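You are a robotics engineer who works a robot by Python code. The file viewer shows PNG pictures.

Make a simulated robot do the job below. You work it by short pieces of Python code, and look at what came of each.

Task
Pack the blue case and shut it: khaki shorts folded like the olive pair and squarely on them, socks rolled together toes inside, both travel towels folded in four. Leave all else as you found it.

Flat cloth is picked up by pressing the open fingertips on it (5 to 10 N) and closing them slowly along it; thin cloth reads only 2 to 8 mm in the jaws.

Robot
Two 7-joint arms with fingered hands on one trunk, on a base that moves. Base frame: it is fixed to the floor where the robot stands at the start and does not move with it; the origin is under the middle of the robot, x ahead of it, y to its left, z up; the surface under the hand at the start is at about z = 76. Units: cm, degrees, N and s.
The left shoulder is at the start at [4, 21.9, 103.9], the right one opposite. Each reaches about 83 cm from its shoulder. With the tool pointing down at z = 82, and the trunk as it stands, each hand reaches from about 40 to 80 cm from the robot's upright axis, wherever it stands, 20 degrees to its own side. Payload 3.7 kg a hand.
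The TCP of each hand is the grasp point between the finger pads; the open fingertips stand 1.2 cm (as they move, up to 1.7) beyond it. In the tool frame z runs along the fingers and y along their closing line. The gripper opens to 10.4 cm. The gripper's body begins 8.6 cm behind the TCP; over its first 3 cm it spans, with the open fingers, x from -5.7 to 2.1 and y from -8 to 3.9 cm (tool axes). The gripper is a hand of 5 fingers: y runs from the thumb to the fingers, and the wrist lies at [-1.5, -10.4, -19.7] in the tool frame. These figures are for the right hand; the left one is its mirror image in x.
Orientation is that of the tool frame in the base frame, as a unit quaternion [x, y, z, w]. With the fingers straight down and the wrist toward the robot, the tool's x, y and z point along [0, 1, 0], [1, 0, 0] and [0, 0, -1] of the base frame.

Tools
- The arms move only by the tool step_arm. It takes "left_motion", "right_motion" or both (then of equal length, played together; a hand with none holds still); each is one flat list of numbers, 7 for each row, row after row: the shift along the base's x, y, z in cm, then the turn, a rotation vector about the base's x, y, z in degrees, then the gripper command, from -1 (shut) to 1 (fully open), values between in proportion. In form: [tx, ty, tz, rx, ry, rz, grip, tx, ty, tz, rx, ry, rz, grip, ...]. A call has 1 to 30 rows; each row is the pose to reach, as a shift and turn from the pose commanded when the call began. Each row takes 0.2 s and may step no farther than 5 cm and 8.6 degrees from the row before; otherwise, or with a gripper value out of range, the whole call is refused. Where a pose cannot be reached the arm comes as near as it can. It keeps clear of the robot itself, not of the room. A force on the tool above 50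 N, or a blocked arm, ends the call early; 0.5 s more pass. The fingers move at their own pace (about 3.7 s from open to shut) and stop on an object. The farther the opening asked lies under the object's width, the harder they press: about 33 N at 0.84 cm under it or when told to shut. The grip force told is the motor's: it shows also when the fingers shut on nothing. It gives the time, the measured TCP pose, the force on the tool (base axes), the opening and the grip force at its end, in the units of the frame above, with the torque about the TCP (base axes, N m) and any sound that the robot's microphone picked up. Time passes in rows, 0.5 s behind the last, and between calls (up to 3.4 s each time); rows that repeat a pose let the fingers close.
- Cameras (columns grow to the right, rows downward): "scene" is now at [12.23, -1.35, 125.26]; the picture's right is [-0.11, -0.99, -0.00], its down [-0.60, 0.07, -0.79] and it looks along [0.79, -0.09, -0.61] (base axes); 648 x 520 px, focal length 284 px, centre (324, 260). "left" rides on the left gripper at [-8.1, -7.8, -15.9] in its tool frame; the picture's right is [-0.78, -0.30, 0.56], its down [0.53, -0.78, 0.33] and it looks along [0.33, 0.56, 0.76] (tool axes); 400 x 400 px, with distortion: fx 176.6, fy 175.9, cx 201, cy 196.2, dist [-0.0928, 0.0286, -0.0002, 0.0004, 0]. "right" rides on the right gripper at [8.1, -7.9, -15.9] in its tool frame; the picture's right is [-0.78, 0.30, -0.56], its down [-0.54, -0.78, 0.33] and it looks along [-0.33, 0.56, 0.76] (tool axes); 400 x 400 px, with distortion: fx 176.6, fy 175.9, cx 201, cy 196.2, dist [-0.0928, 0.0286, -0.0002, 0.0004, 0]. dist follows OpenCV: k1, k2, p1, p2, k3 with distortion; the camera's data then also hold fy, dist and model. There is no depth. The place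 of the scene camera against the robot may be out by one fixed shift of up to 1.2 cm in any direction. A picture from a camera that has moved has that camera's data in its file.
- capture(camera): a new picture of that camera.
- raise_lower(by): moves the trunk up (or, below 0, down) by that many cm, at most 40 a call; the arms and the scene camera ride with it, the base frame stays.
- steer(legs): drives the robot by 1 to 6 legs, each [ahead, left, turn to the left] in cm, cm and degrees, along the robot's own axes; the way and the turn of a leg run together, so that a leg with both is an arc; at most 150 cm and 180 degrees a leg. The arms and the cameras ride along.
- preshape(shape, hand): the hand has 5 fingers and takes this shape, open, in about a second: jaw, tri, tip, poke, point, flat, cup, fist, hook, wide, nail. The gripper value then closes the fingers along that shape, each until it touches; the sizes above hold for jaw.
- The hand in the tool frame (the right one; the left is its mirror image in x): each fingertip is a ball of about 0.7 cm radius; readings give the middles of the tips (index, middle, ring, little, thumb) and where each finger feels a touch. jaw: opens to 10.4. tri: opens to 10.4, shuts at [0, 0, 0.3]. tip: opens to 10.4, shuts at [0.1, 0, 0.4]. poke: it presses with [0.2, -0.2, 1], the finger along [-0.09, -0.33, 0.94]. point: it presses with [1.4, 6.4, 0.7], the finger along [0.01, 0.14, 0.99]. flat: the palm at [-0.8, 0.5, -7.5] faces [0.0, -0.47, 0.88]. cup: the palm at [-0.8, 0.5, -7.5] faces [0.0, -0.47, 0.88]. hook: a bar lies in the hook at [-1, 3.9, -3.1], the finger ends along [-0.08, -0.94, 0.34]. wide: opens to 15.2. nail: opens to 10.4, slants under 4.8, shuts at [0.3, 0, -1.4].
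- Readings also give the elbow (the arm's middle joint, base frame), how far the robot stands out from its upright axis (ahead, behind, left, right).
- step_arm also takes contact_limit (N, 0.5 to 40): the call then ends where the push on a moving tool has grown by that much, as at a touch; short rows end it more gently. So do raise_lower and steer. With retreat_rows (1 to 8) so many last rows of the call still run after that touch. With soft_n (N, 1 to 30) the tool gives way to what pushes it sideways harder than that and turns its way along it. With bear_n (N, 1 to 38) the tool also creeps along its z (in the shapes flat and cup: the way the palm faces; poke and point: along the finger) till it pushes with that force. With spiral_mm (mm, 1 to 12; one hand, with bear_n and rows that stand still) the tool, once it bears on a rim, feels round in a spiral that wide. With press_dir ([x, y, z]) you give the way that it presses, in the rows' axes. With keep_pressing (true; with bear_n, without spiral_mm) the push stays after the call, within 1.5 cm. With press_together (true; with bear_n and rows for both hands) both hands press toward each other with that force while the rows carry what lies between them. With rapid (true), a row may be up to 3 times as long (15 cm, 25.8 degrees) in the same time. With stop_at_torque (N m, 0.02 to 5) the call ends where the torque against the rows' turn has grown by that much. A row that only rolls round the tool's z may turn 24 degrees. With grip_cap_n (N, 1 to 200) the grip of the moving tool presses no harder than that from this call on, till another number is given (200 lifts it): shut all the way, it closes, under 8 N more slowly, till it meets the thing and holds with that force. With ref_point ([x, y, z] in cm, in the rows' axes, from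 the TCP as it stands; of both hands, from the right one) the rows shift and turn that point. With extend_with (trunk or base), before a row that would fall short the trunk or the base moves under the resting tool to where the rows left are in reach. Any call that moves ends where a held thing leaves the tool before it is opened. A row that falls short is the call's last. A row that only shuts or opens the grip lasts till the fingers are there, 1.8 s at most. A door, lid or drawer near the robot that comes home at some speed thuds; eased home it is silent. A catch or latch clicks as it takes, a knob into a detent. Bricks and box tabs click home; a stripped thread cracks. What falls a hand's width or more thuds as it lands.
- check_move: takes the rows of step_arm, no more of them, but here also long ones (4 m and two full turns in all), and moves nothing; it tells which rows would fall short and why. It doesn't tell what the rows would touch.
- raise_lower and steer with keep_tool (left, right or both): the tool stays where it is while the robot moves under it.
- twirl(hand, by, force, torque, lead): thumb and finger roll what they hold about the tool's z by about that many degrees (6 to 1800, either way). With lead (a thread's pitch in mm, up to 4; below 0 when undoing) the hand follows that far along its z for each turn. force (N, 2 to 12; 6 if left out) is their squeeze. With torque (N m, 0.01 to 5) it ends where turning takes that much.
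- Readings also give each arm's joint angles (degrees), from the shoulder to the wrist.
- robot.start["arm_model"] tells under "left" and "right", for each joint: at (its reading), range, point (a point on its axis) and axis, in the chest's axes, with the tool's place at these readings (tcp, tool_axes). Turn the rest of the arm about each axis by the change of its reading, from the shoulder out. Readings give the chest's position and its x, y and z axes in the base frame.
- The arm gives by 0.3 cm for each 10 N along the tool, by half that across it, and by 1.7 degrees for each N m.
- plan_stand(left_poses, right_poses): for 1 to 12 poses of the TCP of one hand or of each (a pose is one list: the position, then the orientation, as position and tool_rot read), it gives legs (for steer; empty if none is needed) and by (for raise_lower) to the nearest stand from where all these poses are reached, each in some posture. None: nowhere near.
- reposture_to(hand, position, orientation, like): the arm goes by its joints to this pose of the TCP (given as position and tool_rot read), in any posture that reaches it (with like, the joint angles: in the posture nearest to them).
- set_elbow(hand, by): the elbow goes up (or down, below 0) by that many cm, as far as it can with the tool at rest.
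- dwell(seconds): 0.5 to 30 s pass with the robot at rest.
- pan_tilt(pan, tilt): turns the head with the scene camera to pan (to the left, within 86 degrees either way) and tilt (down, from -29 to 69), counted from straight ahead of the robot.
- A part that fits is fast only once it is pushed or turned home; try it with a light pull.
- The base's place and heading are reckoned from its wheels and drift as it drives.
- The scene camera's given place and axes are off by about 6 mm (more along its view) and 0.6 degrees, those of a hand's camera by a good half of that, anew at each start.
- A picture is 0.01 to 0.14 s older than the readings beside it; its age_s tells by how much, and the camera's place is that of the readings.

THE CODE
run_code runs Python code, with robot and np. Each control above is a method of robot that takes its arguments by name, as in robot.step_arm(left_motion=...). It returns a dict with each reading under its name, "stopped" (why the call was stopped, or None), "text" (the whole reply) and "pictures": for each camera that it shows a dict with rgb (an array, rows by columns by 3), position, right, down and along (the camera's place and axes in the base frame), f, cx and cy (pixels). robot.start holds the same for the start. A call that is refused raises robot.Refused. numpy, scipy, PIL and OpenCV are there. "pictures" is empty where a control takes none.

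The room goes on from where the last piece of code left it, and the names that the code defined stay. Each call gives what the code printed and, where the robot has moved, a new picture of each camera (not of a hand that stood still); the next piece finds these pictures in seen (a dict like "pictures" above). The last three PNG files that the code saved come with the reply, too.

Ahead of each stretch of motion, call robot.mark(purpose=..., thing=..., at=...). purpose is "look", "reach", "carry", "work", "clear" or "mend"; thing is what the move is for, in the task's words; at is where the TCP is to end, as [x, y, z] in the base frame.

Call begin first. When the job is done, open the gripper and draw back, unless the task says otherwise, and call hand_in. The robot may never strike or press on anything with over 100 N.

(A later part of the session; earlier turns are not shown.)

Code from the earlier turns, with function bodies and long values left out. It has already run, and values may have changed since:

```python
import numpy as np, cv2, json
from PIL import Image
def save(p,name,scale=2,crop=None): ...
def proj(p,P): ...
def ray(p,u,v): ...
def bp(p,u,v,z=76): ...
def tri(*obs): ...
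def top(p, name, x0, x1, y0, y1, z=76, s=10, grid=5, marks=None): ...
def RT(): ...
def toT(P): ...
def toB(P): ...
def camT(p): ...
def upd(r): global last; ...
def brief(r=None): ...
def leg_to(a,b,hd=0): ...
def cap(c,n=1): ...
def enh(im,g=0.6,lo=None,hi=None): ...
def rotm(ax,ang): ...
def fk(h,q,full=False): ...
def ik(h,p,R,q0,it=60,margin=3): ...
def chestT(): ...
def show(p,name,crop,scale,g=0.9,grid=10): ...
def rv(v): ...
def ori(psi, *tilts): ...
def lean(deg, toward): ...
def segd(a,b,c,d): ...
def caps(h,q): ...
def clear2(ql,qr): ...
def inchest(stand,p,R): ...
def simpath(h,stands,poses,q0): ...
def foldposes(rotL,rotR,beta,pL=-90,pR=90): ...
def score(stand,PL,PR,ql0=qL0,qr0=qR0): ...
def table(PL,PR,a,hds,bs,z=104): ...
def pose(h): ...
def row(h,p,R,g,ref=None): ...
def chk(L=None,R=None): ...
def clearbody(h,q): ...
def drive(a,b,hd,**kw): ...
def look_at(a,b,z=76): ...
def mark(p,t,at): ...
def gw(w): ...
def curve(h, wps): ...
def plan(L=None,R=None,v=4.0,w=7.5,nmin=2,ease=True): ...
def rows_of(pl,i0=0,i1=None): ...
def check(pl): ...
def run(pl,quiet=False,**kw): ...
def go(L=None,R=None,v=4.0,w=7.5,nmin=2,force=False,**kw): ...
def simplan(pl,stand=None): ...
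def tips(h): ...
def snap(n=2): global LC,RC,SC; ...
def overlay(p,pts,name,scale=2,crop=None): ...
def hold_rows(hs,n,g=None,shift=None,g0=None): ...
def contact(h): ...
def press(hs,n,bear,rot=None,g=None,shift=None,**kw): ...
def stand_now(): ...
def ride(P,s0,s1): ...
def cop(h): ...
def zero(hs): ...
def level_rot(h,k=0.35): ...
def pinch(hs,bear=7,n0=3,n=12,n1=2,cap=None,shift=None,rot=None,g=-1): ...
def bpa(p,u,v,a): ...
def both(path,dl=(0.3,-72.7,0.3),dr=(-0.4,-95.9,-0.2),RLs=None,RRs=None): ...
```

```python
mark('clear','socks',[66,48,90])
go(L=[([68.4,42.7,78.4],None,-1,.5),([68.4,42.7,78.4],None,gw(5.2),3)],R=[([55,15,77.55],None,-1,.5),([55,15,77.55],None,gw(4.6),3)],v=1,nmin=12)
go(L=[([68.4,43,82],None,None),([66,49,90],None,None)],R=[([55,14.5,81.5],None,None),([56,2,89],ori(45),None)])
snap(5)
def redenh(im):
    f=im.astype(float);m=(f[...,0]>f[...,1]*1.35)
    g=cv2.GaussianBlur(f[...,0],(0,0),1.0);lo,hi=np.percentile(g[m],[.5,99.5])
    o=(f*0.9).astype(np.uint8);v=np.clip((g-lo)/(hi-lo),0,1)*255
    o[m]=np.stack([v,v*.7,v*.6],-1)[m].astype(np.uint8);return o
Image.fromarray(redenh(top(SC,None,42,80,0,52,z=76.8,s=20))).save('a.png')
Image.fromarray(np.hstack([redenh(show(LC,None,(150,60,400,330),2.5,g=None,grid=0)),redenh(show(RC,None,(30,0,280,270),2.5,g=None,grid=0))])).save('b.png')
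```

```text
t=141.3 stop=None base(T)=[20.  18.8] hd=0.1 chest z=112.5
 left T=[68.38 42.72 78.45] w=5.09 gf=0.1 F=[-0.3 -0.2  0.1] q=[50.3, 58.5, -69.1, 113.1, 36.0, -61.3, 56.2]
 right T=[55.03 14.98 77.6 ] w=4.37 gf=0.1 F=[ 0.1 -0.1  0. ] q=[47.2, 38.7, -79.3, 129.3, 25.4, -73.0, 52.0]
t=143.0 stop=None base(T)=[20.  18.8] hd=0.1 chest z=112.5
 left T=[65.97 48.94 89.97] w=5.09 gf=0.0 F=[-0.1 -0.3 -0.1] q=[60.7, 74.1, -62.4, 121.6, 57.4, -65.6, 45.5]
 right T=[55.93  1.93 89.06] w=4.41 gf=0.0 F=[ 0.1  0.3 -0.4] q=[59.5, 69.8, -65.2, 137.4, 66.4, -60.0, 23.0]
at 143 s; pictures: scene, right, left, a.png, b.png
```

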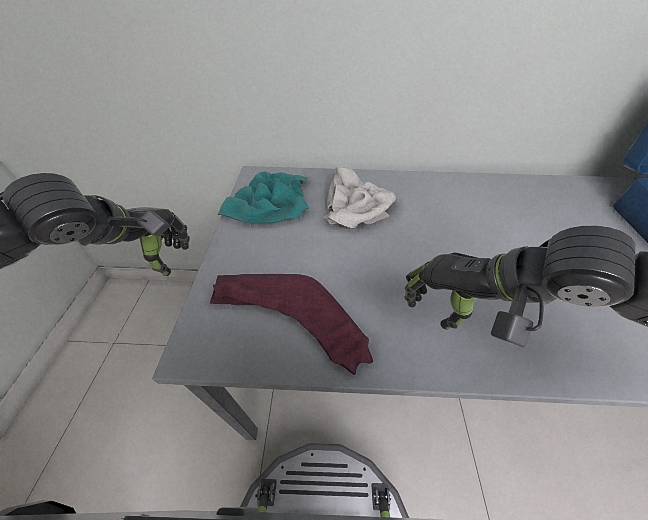

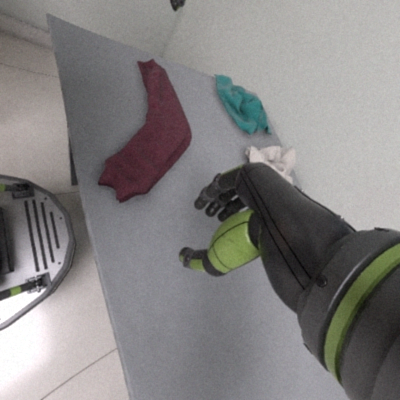

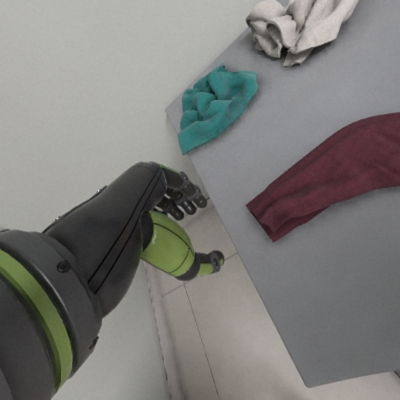

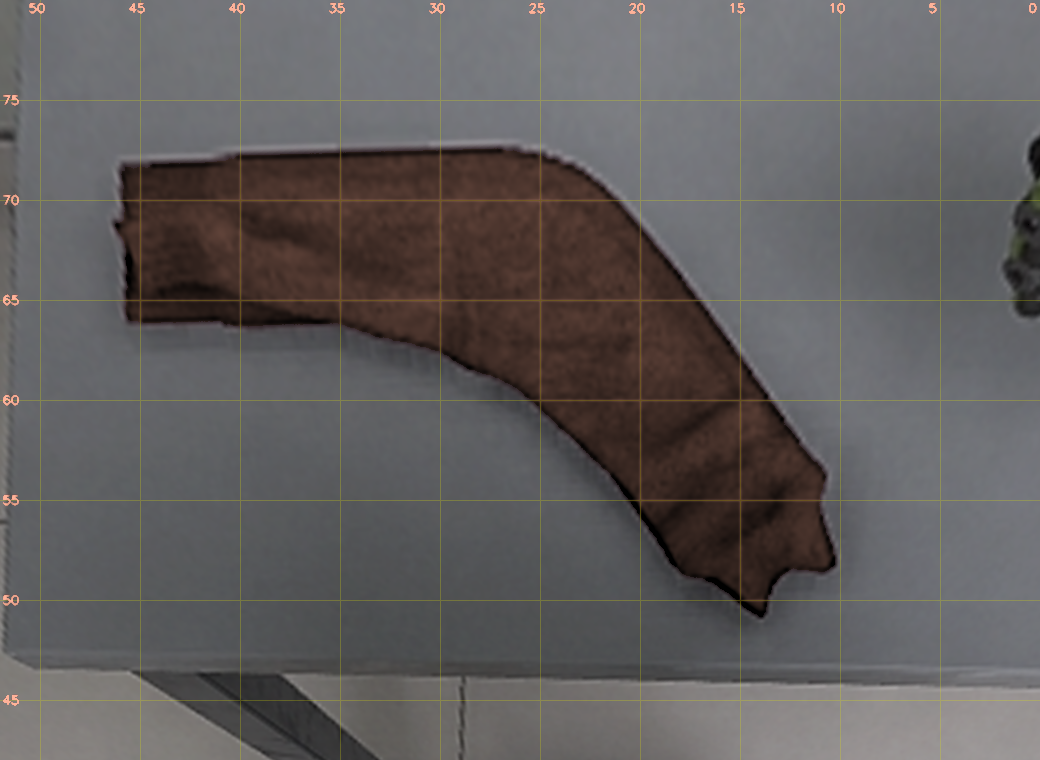

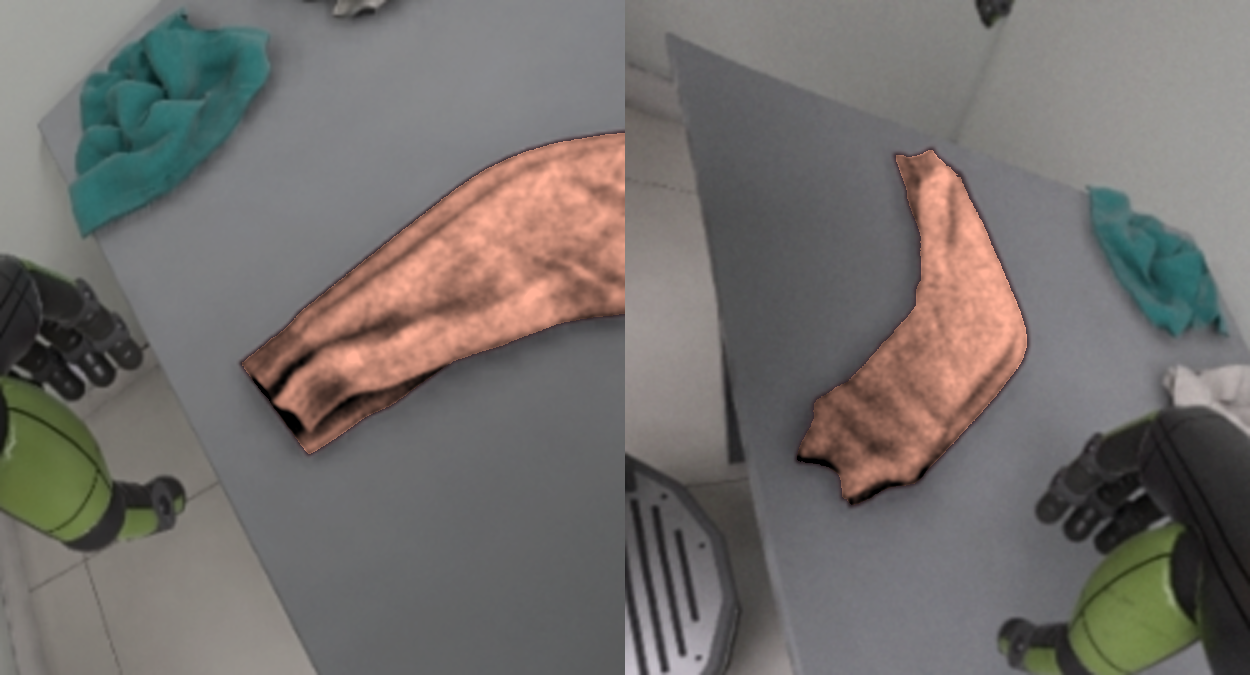

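```python
def dirv(psi): return np.array([np.cos(np.radians(psi)),np.sin(np.radians(psi)),0])
ps=37
RRt=ori(ps,lean(4,ps+180))
c=np.array([52.5,13.2,0])
mark('reach','socks',[52.5,13.2,77.2])
go(R=[([53,10,84],RRt,gw(4.4)),([52.5,13.2,80],RRt,gw(4.4))],v=3)
snap(2)
Image.fromarray(redenh(top(RC,None,44,64,2,24,z=76.5,s=35,marks=tips('right')))).save('a.png');print(tips('right').round(1))
```

```text
t=144.8 stop=None base(T)=[20.  18.8] hd=0.1 chest z=112.5
 left T=[66.01 49.04 89.99] w=5.09 gf=0.0 F=[-0.1 -0.3 -0.1] q=[60.8, 74.0, -62.4, 121.6, 57.4, -65.7, 45.4]
 right T=[52.6  13.27 79.9 ] w=4.29 gf=0.0 F=[ 0.1  0.  -0.1] q=[43.8, 45.1, -77.6, 138.6, 20.7, -72.1, 52.7]
[[54.5 15.5 79.7]
 [55.6 14.1 79.7]
 [56.6 12.8 80.1]
 [57.6 11.8 81.4]
 [50.2 11.5 79.3]]
at 145 s; pictures: scene, right, a.png
```

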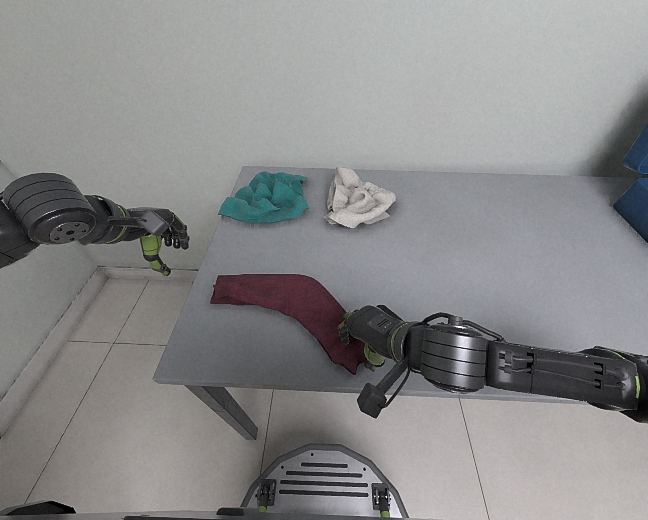

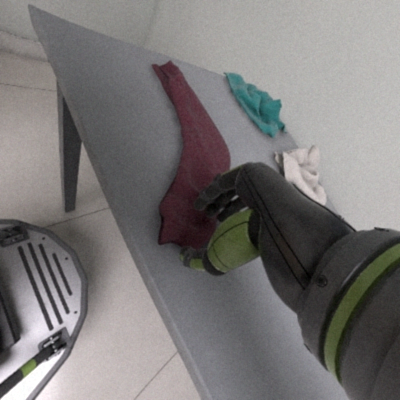

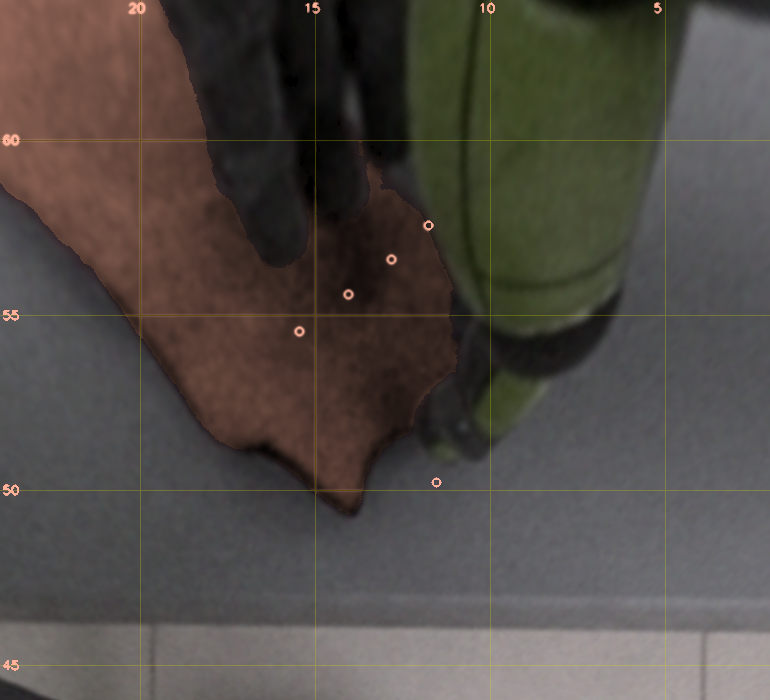

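```python
zero(['right'])
go(R=[([52.8,13.55,77.6],None,None)],v=1.3,quiet=True)
r=press(['right'],5,6)
print(cop('right'),tips('right').round(2))
```

```text
t=147.1 stop=None base(T)=[20.  18.8] hd=0.1 chest z=112.5
 left T=[65.97 49.04 90.  ] w=5.09 gf=0.0 F=[-0.2 -0.2 -0.1] q=[60.8, 74.0, -62.4, 121.6, 57.4, -65.6, 45.4]
 right T=[52.73 13.6  77.1 ] w=4.33 gf=0.1 F=[ 0.1 -0.9  5.8] q=[40.6, 44.4, -79.1, 134.7, 16.6, -68.4, 52.2]
right F=[ 0.1 -0.9  5.8] centre(a,b)=(-2.1,-1.9) [('right_touch', [None, None, None, None, [0.39, -3.44, 1.19]])]
(np.float64(-2.6365435851792083), np.float64(5.928318831883185)) [[54.66 15.79 76.88]
 [55.71 14.39 76.93]
 [56.71 13.16 77.32]
 [57.68 12.1  78.57]
 [50.34 11.85 76.54]]
at 147 s; pictures: scene, right
```

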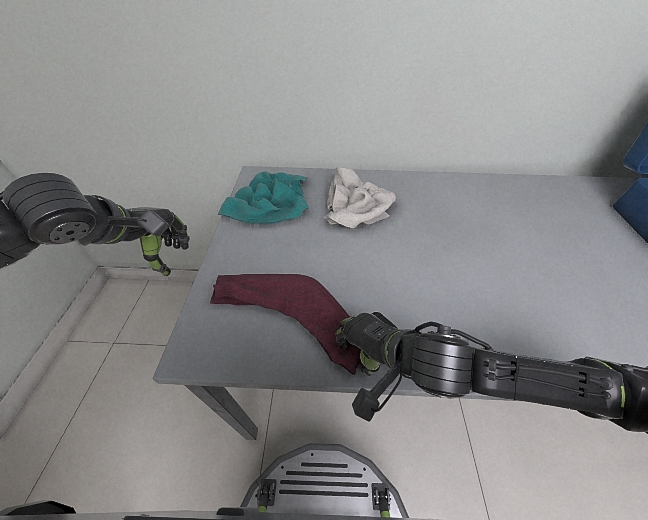

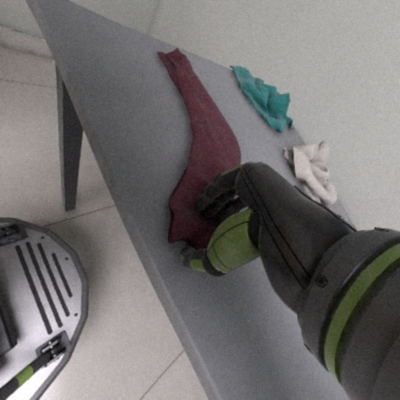

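```python
mark('work','socks',[54.4,14.8,77.1])
pinch(['right'],bear=6,n0=2,n=12,cap=15,rot={'right':lean(1.0,ps)},shift={'right':dirv(ps)*2.0})
snap(3)
show(RC,'a.png',(130,150,290,310),6,g=.6,grid=0)
show(SC,'b.png',(300,290,400,390),8,g=.6,grid=0)
```

```text
t=150.5 stop=None base(T)=[20.  18.8] hd=0.1 chest z=112.5
 left T=[65.96 49.05 90.02] w=5.09 gf=0.1 F=[-0.3  0.   0. ] q=[60.8, 74.0, -62.4, 121.6, 57.4, -65.7, 45.4]
 right T=[54.36 14.81 76.93] w=0.84 gf=15.1 F=[-1.1 -1.6  6.3] q=[42.3, 41.0, -78.4, 131.0, 19.1, -68.9, 50.9]
right [[0.46, 0.96, 0.28], [-1.02, 0.97, 0.26], [-2.75, 0.62, -0.01], [-4.27, 0.74, -1.15], [0.09, -0.67, 0.09]] [1.5 6.5]
at 151 s; pictures: scene, right, a.png, b.png
```

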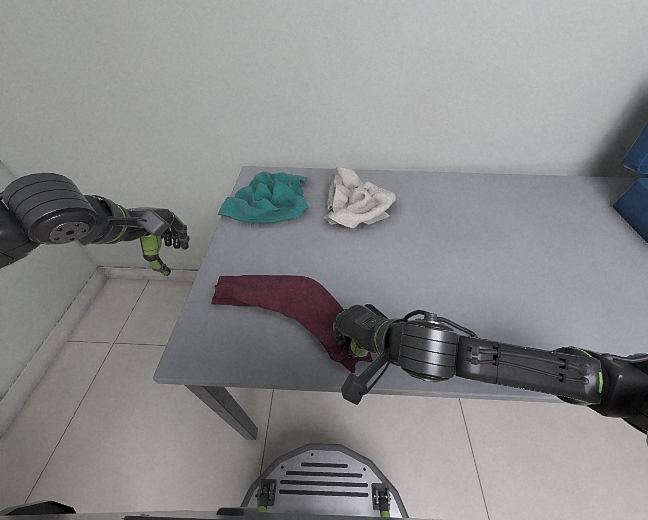

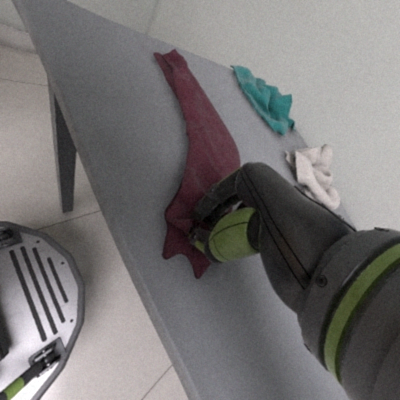

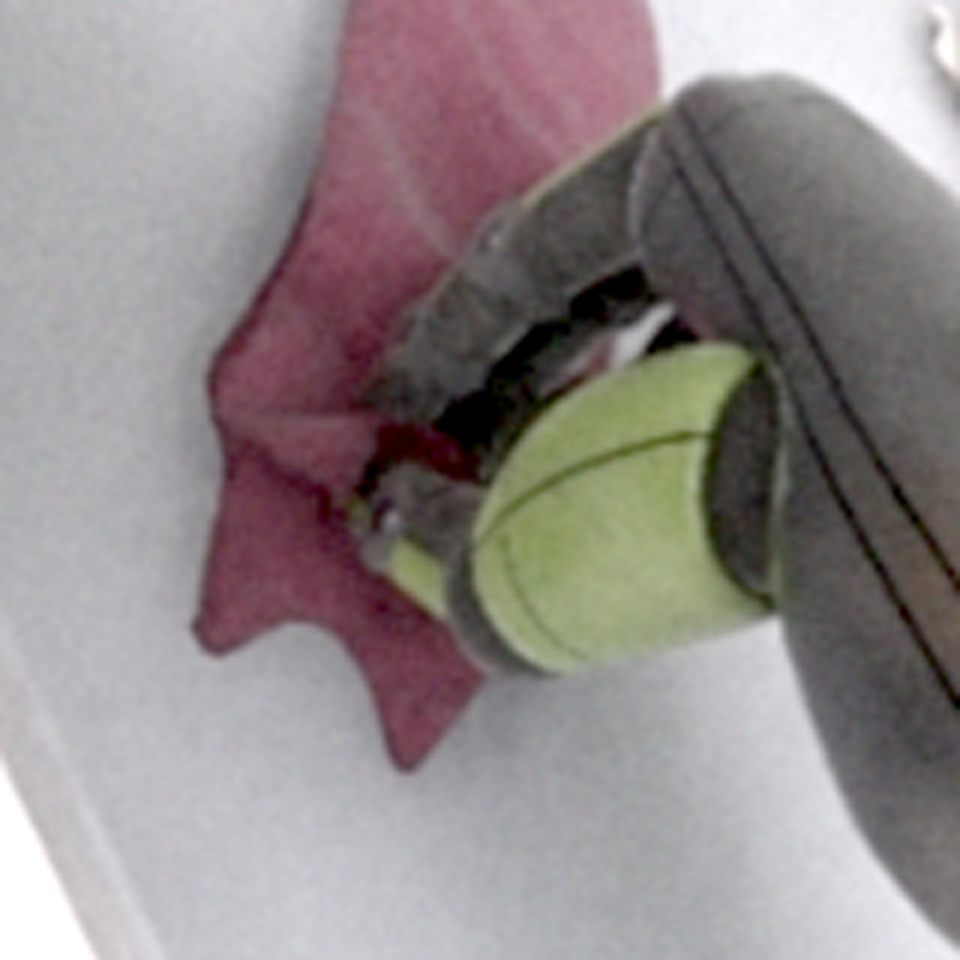

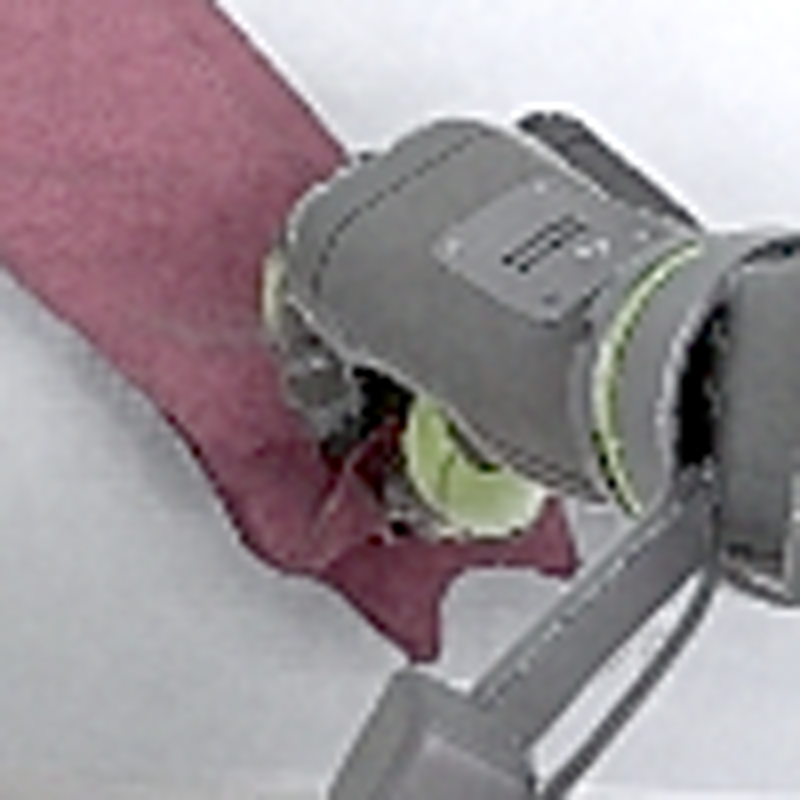

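```python
mark('mend','socks',[53.6,14.2,79])
go(R=[([54.6,15,78.6],None,-1,.6),([53.7,14.3,79.3],None,gw(3.8),3)],v=1.3,nmin=10)
snap(3)
show(RC,'a.png',(130,150,290,310),6,g=.6,grid=0)
Image.fromarray(redenh(top(RC,None,44,64,2,24,z=76.5,s=35,marks=tips('right')))).save('b.png');print(tips('right').round(1))
```

```text
t=153.0 stop=None base(T)=[20.  18.8] hd=0.1 chest z=112.5
 left T=[66.01 49.05 89.99] w=5.09 gf=0.1 F=[-0.3 -0.4 -0.1] q=[60.8, 74.0, -62.4, 121.6, 57.4, -65.7, 45.4]
 right T=[53.69 14.3  79.07] w=3.76 gf=0.0 F=[ 0.1  0.  -0.3] q=[43.6, 42.1, -76.9, 134.9, 21.6, -72.3, 51.2]
[[55.4 16.4 78.8]
 [56.5 15.  78.8]
 [57.5 13.7 79.3]
 [58.4 12.5 80.5]
 [51.6 12.7 78.6]]
at 153 s; pictures: scene, right, a.png, b.png
```

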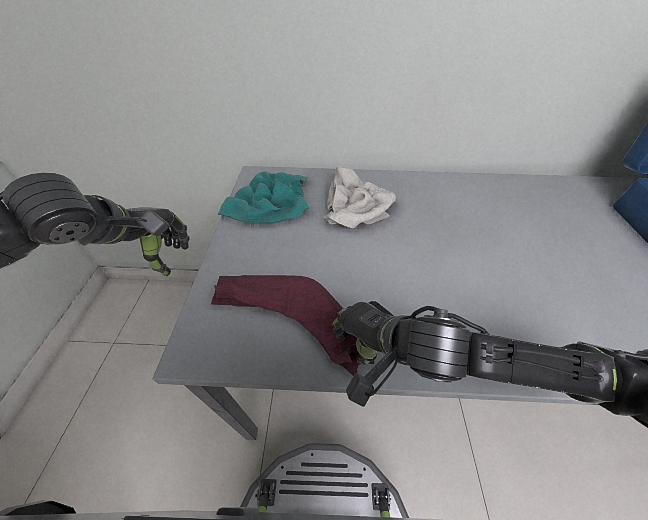

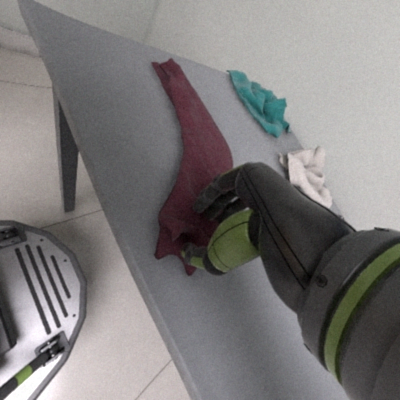

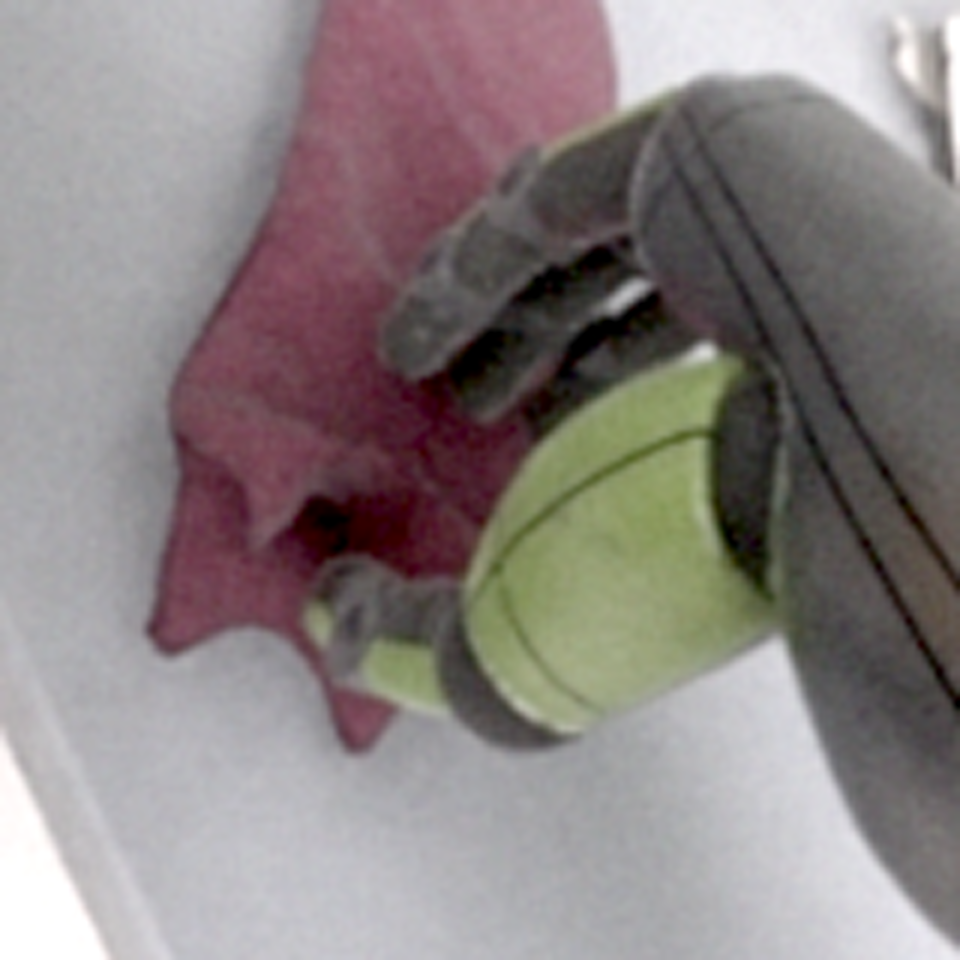

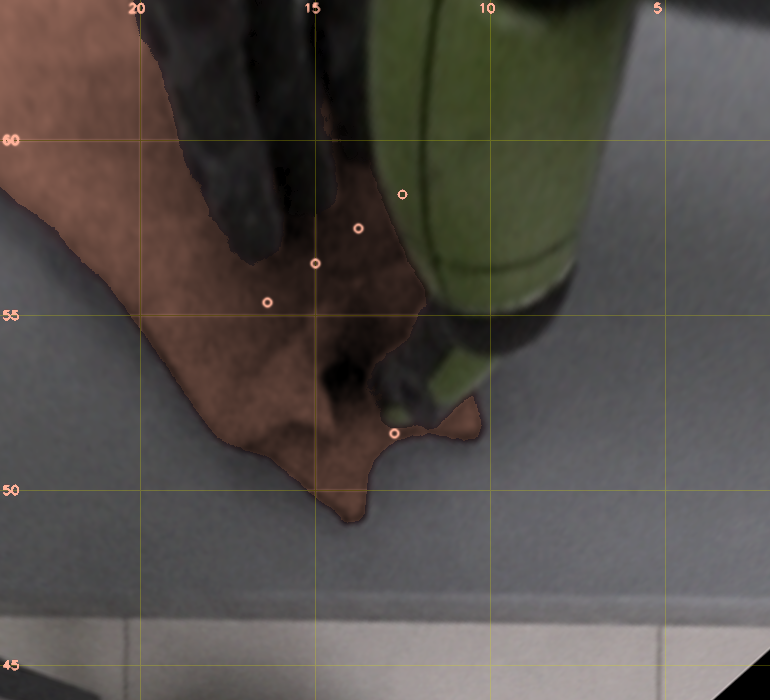

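```python
mark('mend','socks',[54.2,14.8,77.1])
zero(['right'])
go(R=[([54.2,14.75,77.6],ori(ps,lean(2,ps+180)),None)],v=1.0,quiet=True)
r=press(['right'],4,7);print(cop('right'))
mark('work','socks',[55.6,15.8,77.1])
pinch(['right'],bear=7,n0=2,n=11,cap=15,rot={'right':level_rot('right',.4)},shift={'right':dirv(ps)*1.6})
snap(3)
show(RC,'a.png',(130,150,290,310),6,g=.6,grid=0)
show(SC,'b.png',(300,290,400,390),8,g=.6,grid=0)
```

```text
t=155.1 stop=None base(T)=[20.  18.8] hd=0.1 chest z=112.5
 left T=[65.97 49.05 90.  ] w=5.09 gf=0.1 F=[-0.3 -0.2  0.2] q=[60.8, 74.0, -62.4, 121.6, 57.4, -65.6, 45.4]
 right T=[54.29 14.75 77.08] w=3.53 gf=0.2 F=[ 0.5 -0.6  8.5] q=[42.6, 40.4, -77.7, 130.9, 20.8, -70.6, 50.1]
right F=[ 0.5 -0.6  8.5] centre(a,b)=(-0.2,-0.6) []
(np.float64(-0.7253586049454834), np.float64(8.79366346703451))
t=158.8 stop=None base(T)=[20.  18.8] hd=0.1 chest z=112.5
 left T=[65.93 49.04 89.99] w=5.09 gf=0.0 F=[-0.1 -0.3  0. ] q=[60.7, 74.1, -62.4, 121.6, 57.4, -65.6, 45.4]
 right T=[55.51 15.72 77.02] w=0.65 gf=14.9 F=[ 0.1 -0.9  6.2] q=[43.7, 38.1, -77.1, 127.9, 22.6, -70.3, 49.1]
right [[0.68, 0.95, 0.35], [-1.1, 0.91, 0.35], [-2.83, 0.47, 0.03], [-4.34, 0.66, -1.17], [0.15, -0.58, 0.1]] [0.4 6.5]
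at 159 s; pictures: scene, right, a.png, b.png
```

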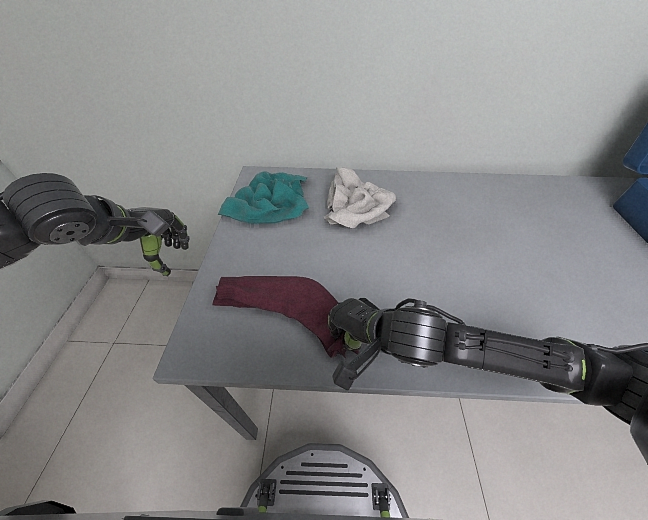

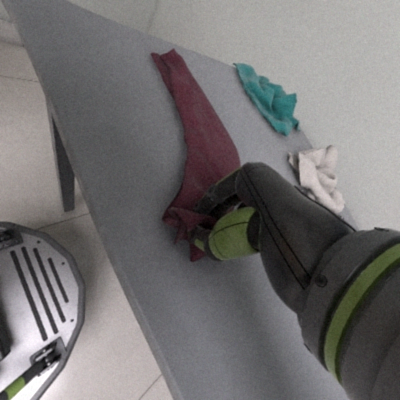

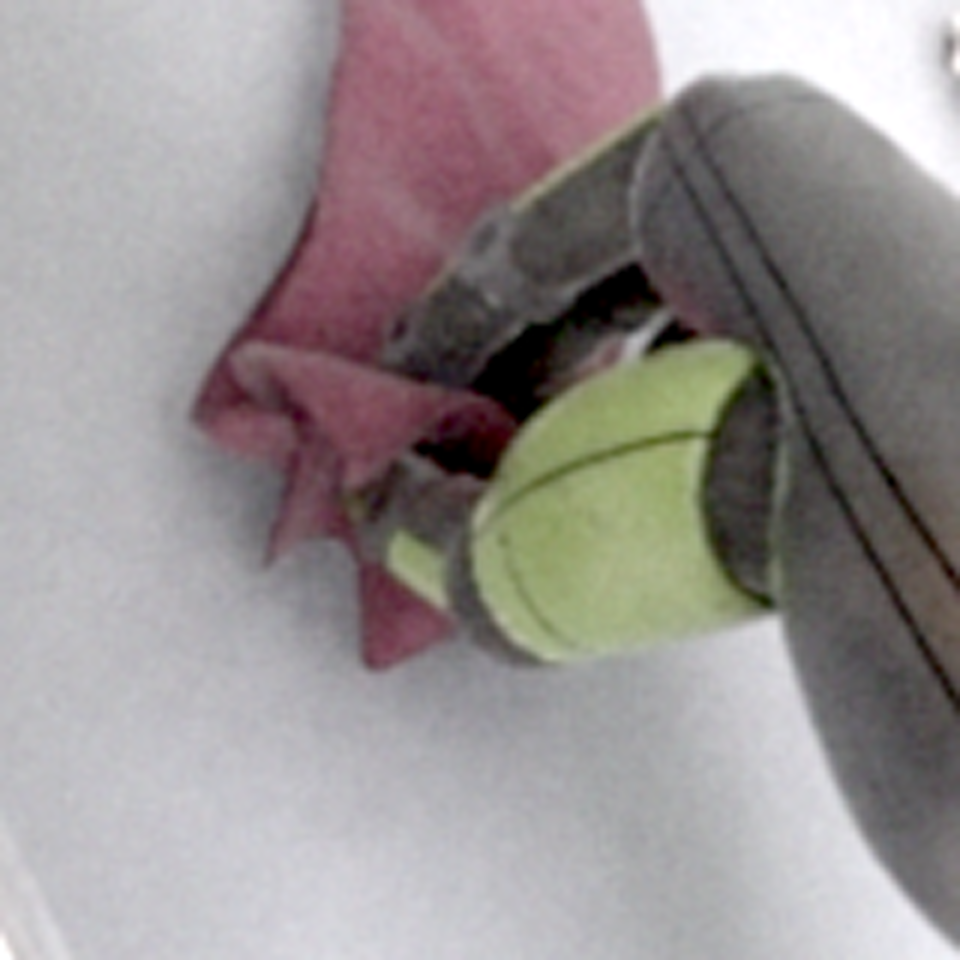

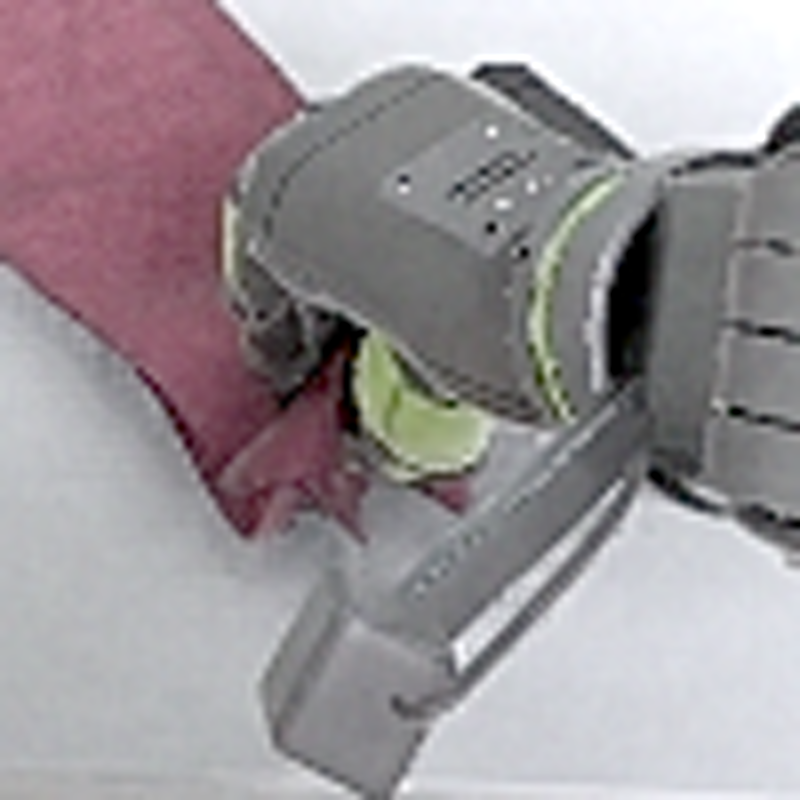

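```python
mark('carry','socks',[58,10,79.5])
go(R=[([55.3,15.3,79],None,-1),([57.5,10,79.5],ori(46),-1)],v=1.3)
snap(3)
show(RC,'a.png',(100,30,290,310),3.5,g=.6,grid=0)
Image.fromarray(redenh(top(SC,None,42,82,-10,52,z=76.8,s=17))).save('b.png')
```

```text
t=161.2 stop=None base(T)=[20.  18.8] hd=0.1 chest z=112.5
 left T=[65.99 49.03 89.95] w=5.09 gf=0.1 F=[-0.4 -0.1  0. ] q=[60.7, 74.1, -62.4, 121.6, 57.4, -65.6, 45.4]
 right T=[57.51  9.96 79.15] w=0.34 gf=15.1 F=[ 0.1  0.3 -0.5] q=[50.1, 49.8, -74.3, 127.3, 42.3, -60.4, 32.2]
at 161 s; pictures: scene, right, a.png, b.png
```

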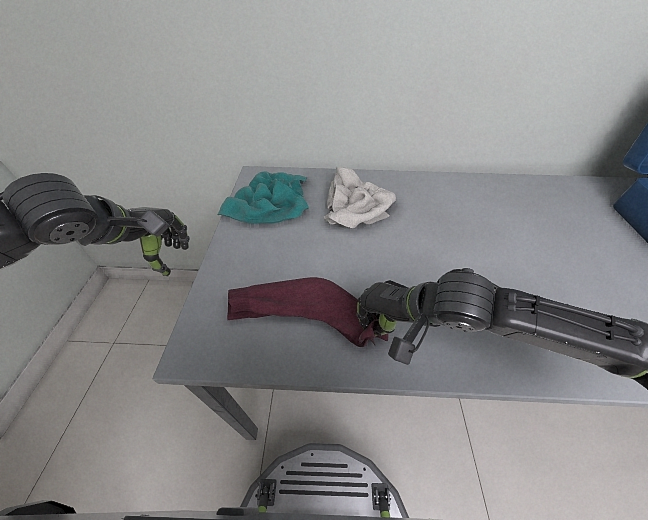

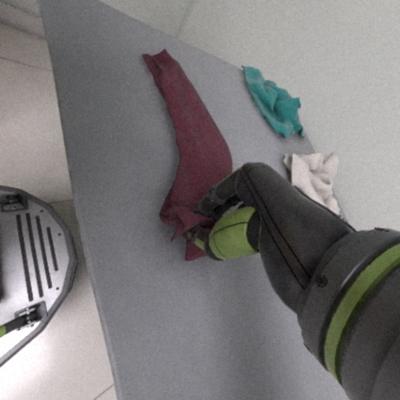

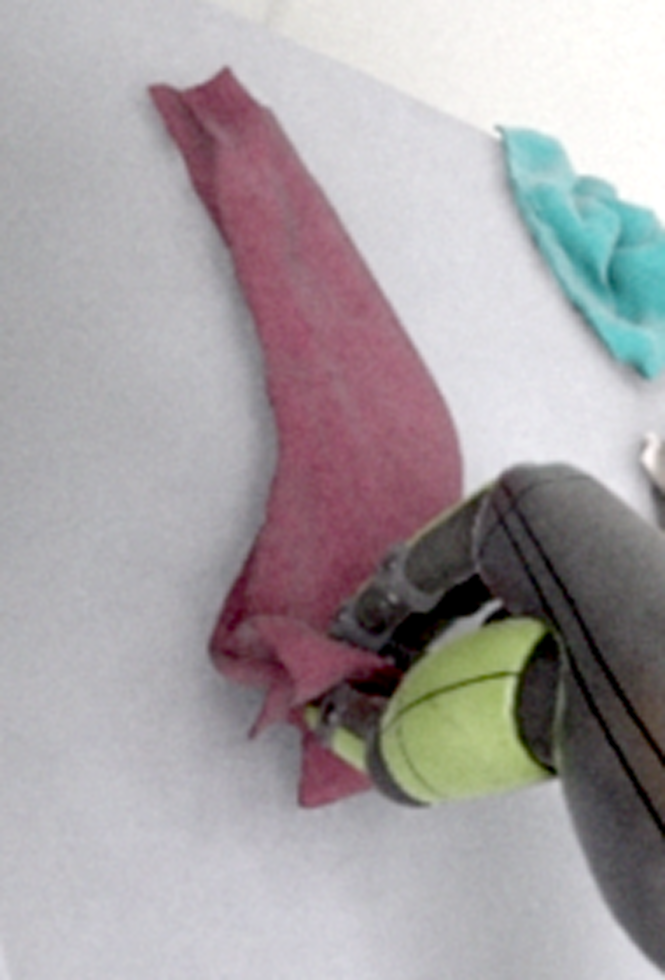

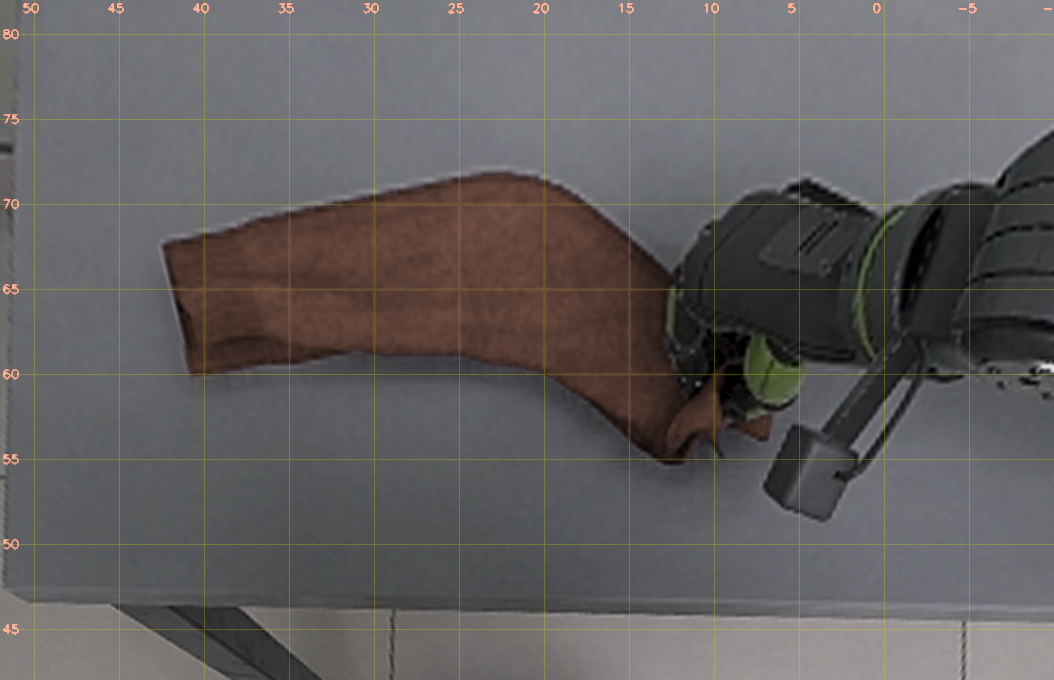

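```python
mark('carry','socks',[67,-2,79.2])
go(R=[([62.5,3.5,79.2],ori(58),-1),([67,-2,79.2],ori(66),-1)],v=1.5)
snap(3)
show(RC,'a.png',(100,30,290,310),3.5,g=.6,grid=0)
Image.fromarray(redenh(top(SC,None,46,86,-15,45,z=76.8,s=17))).save('b.png')
```

```text
t=164.2 stop=None base(T)=[20.  18.8] hd=0.1 chest z=112.5
 left T=[65.99 48.98 89.97] w=5.09 gf=0.0 F=[-0.3  0.1 -0.1] q=[60.7, 74.1, -62.4, 121.7, 57.4, -65.6, 45.5]
 right T=[66.99 -2.01 79.18] w=0.34 gf=14.8 F=[ 0.1  0.1 -0.3] q=[58.7, 57.8, -73.0, 97.8, 93.6, -50.2, -36.0]
at 164 s; pictures: scene, right, a.png, b.png
```

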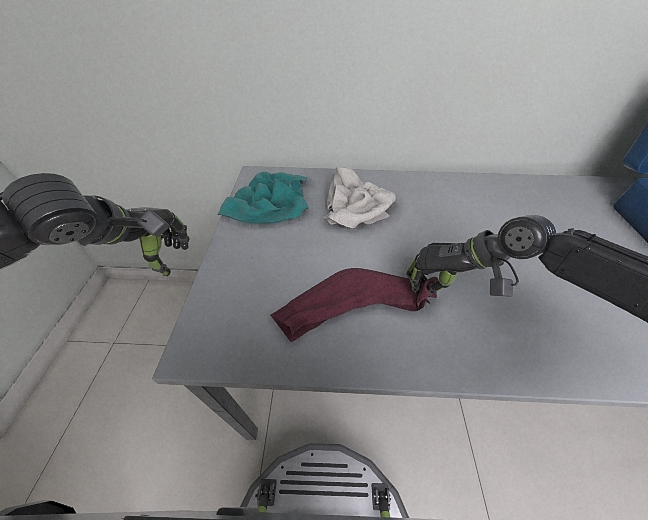

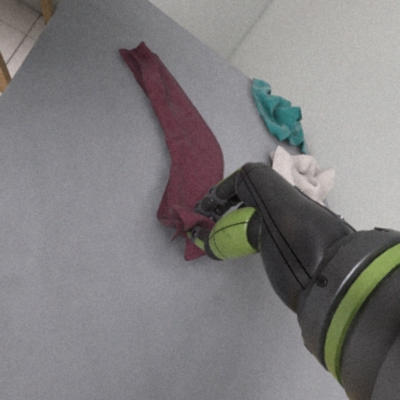

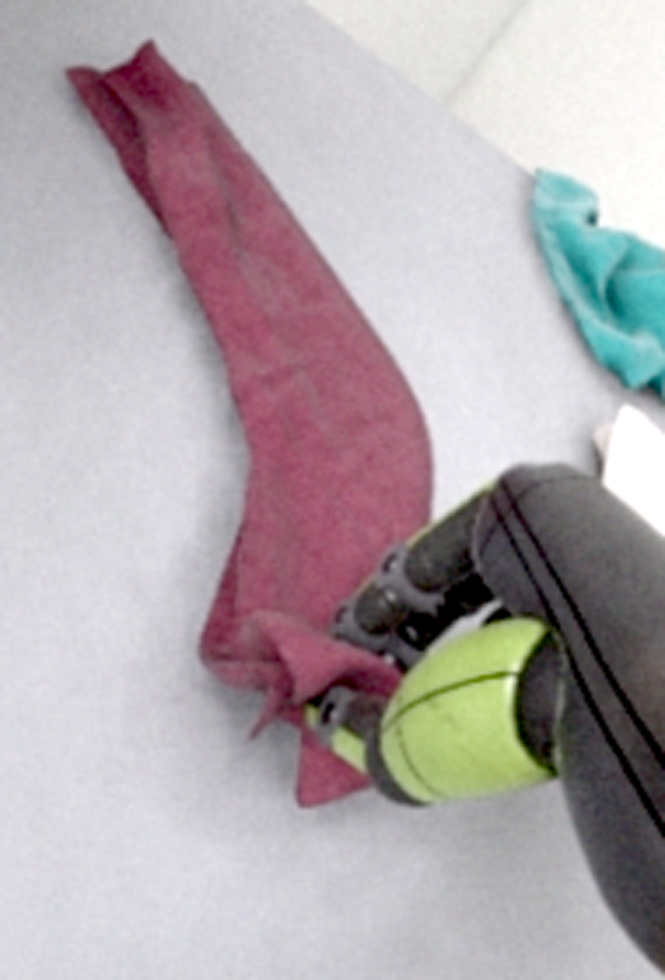

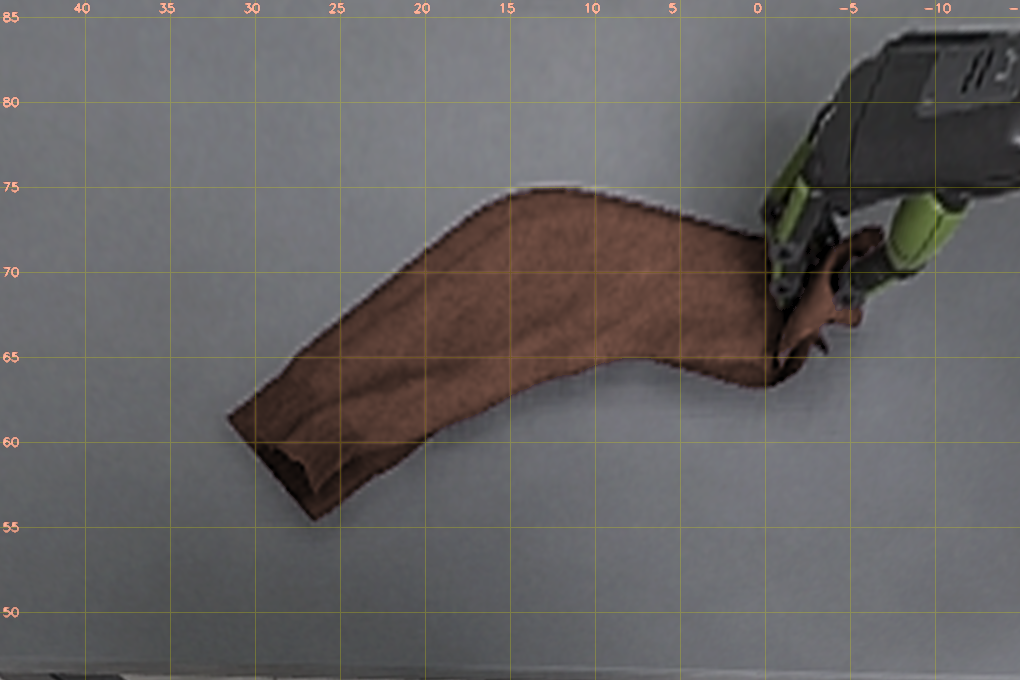

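```python
ps=76
def rp(psi,pitch): return ori(psi,lean(pitch,psi))
p0=np.array([67,-2,0.])
mark('work','socks',p0+dirv(ps)*5.5+[0,0,79.6])
go(R=[(p0+dirv(ps)*1+[0,0,80.6],rp(ps-3,20),-1,1),(p0+dirv(ps)*3.2+[0,0,80.9],rp(ps,42),-1,2),(p0+dirv(ps)*5.5+[0,0,79.8],rp(ps,60),-1,3)],v=1.2,w=6)
snap(3)
def views(cr=(300,240,460,350),rc=(110,130,290,310)):
    A=show(SC,None,cr,720/(cr[3]-cr[1]),g=.6,grid=0);B=show(RC,None,rc,720/(rc[3]-rc[1]),g=.6,grid=0)
    n=min(len(A),len(B));Image.fromarray(np.hstack([A[:n],B[:n]])).save('a.png')
views()
```

```text
t=167.0 stop=None base(T)=[20.  18.8] hd=0.1 chest z=112.4
 left T=[65.98 49.03 89.95] w=5.09 gf=0.1 F=[-0.3  0.   0.2] q=[60.9, 74.2, -62.3, 121.9, 57.4, -65.9, 45.6]
 right T=[68.35  3.33 79.82] w=0.34 gf=15.1 F=[ 0.6 -0.1  0.4] q=[77.6, 12.5, -96.0, 66.6, 74.0, -99.0, -20.4]
at 167 s; pictures: scene, right, a.png
```

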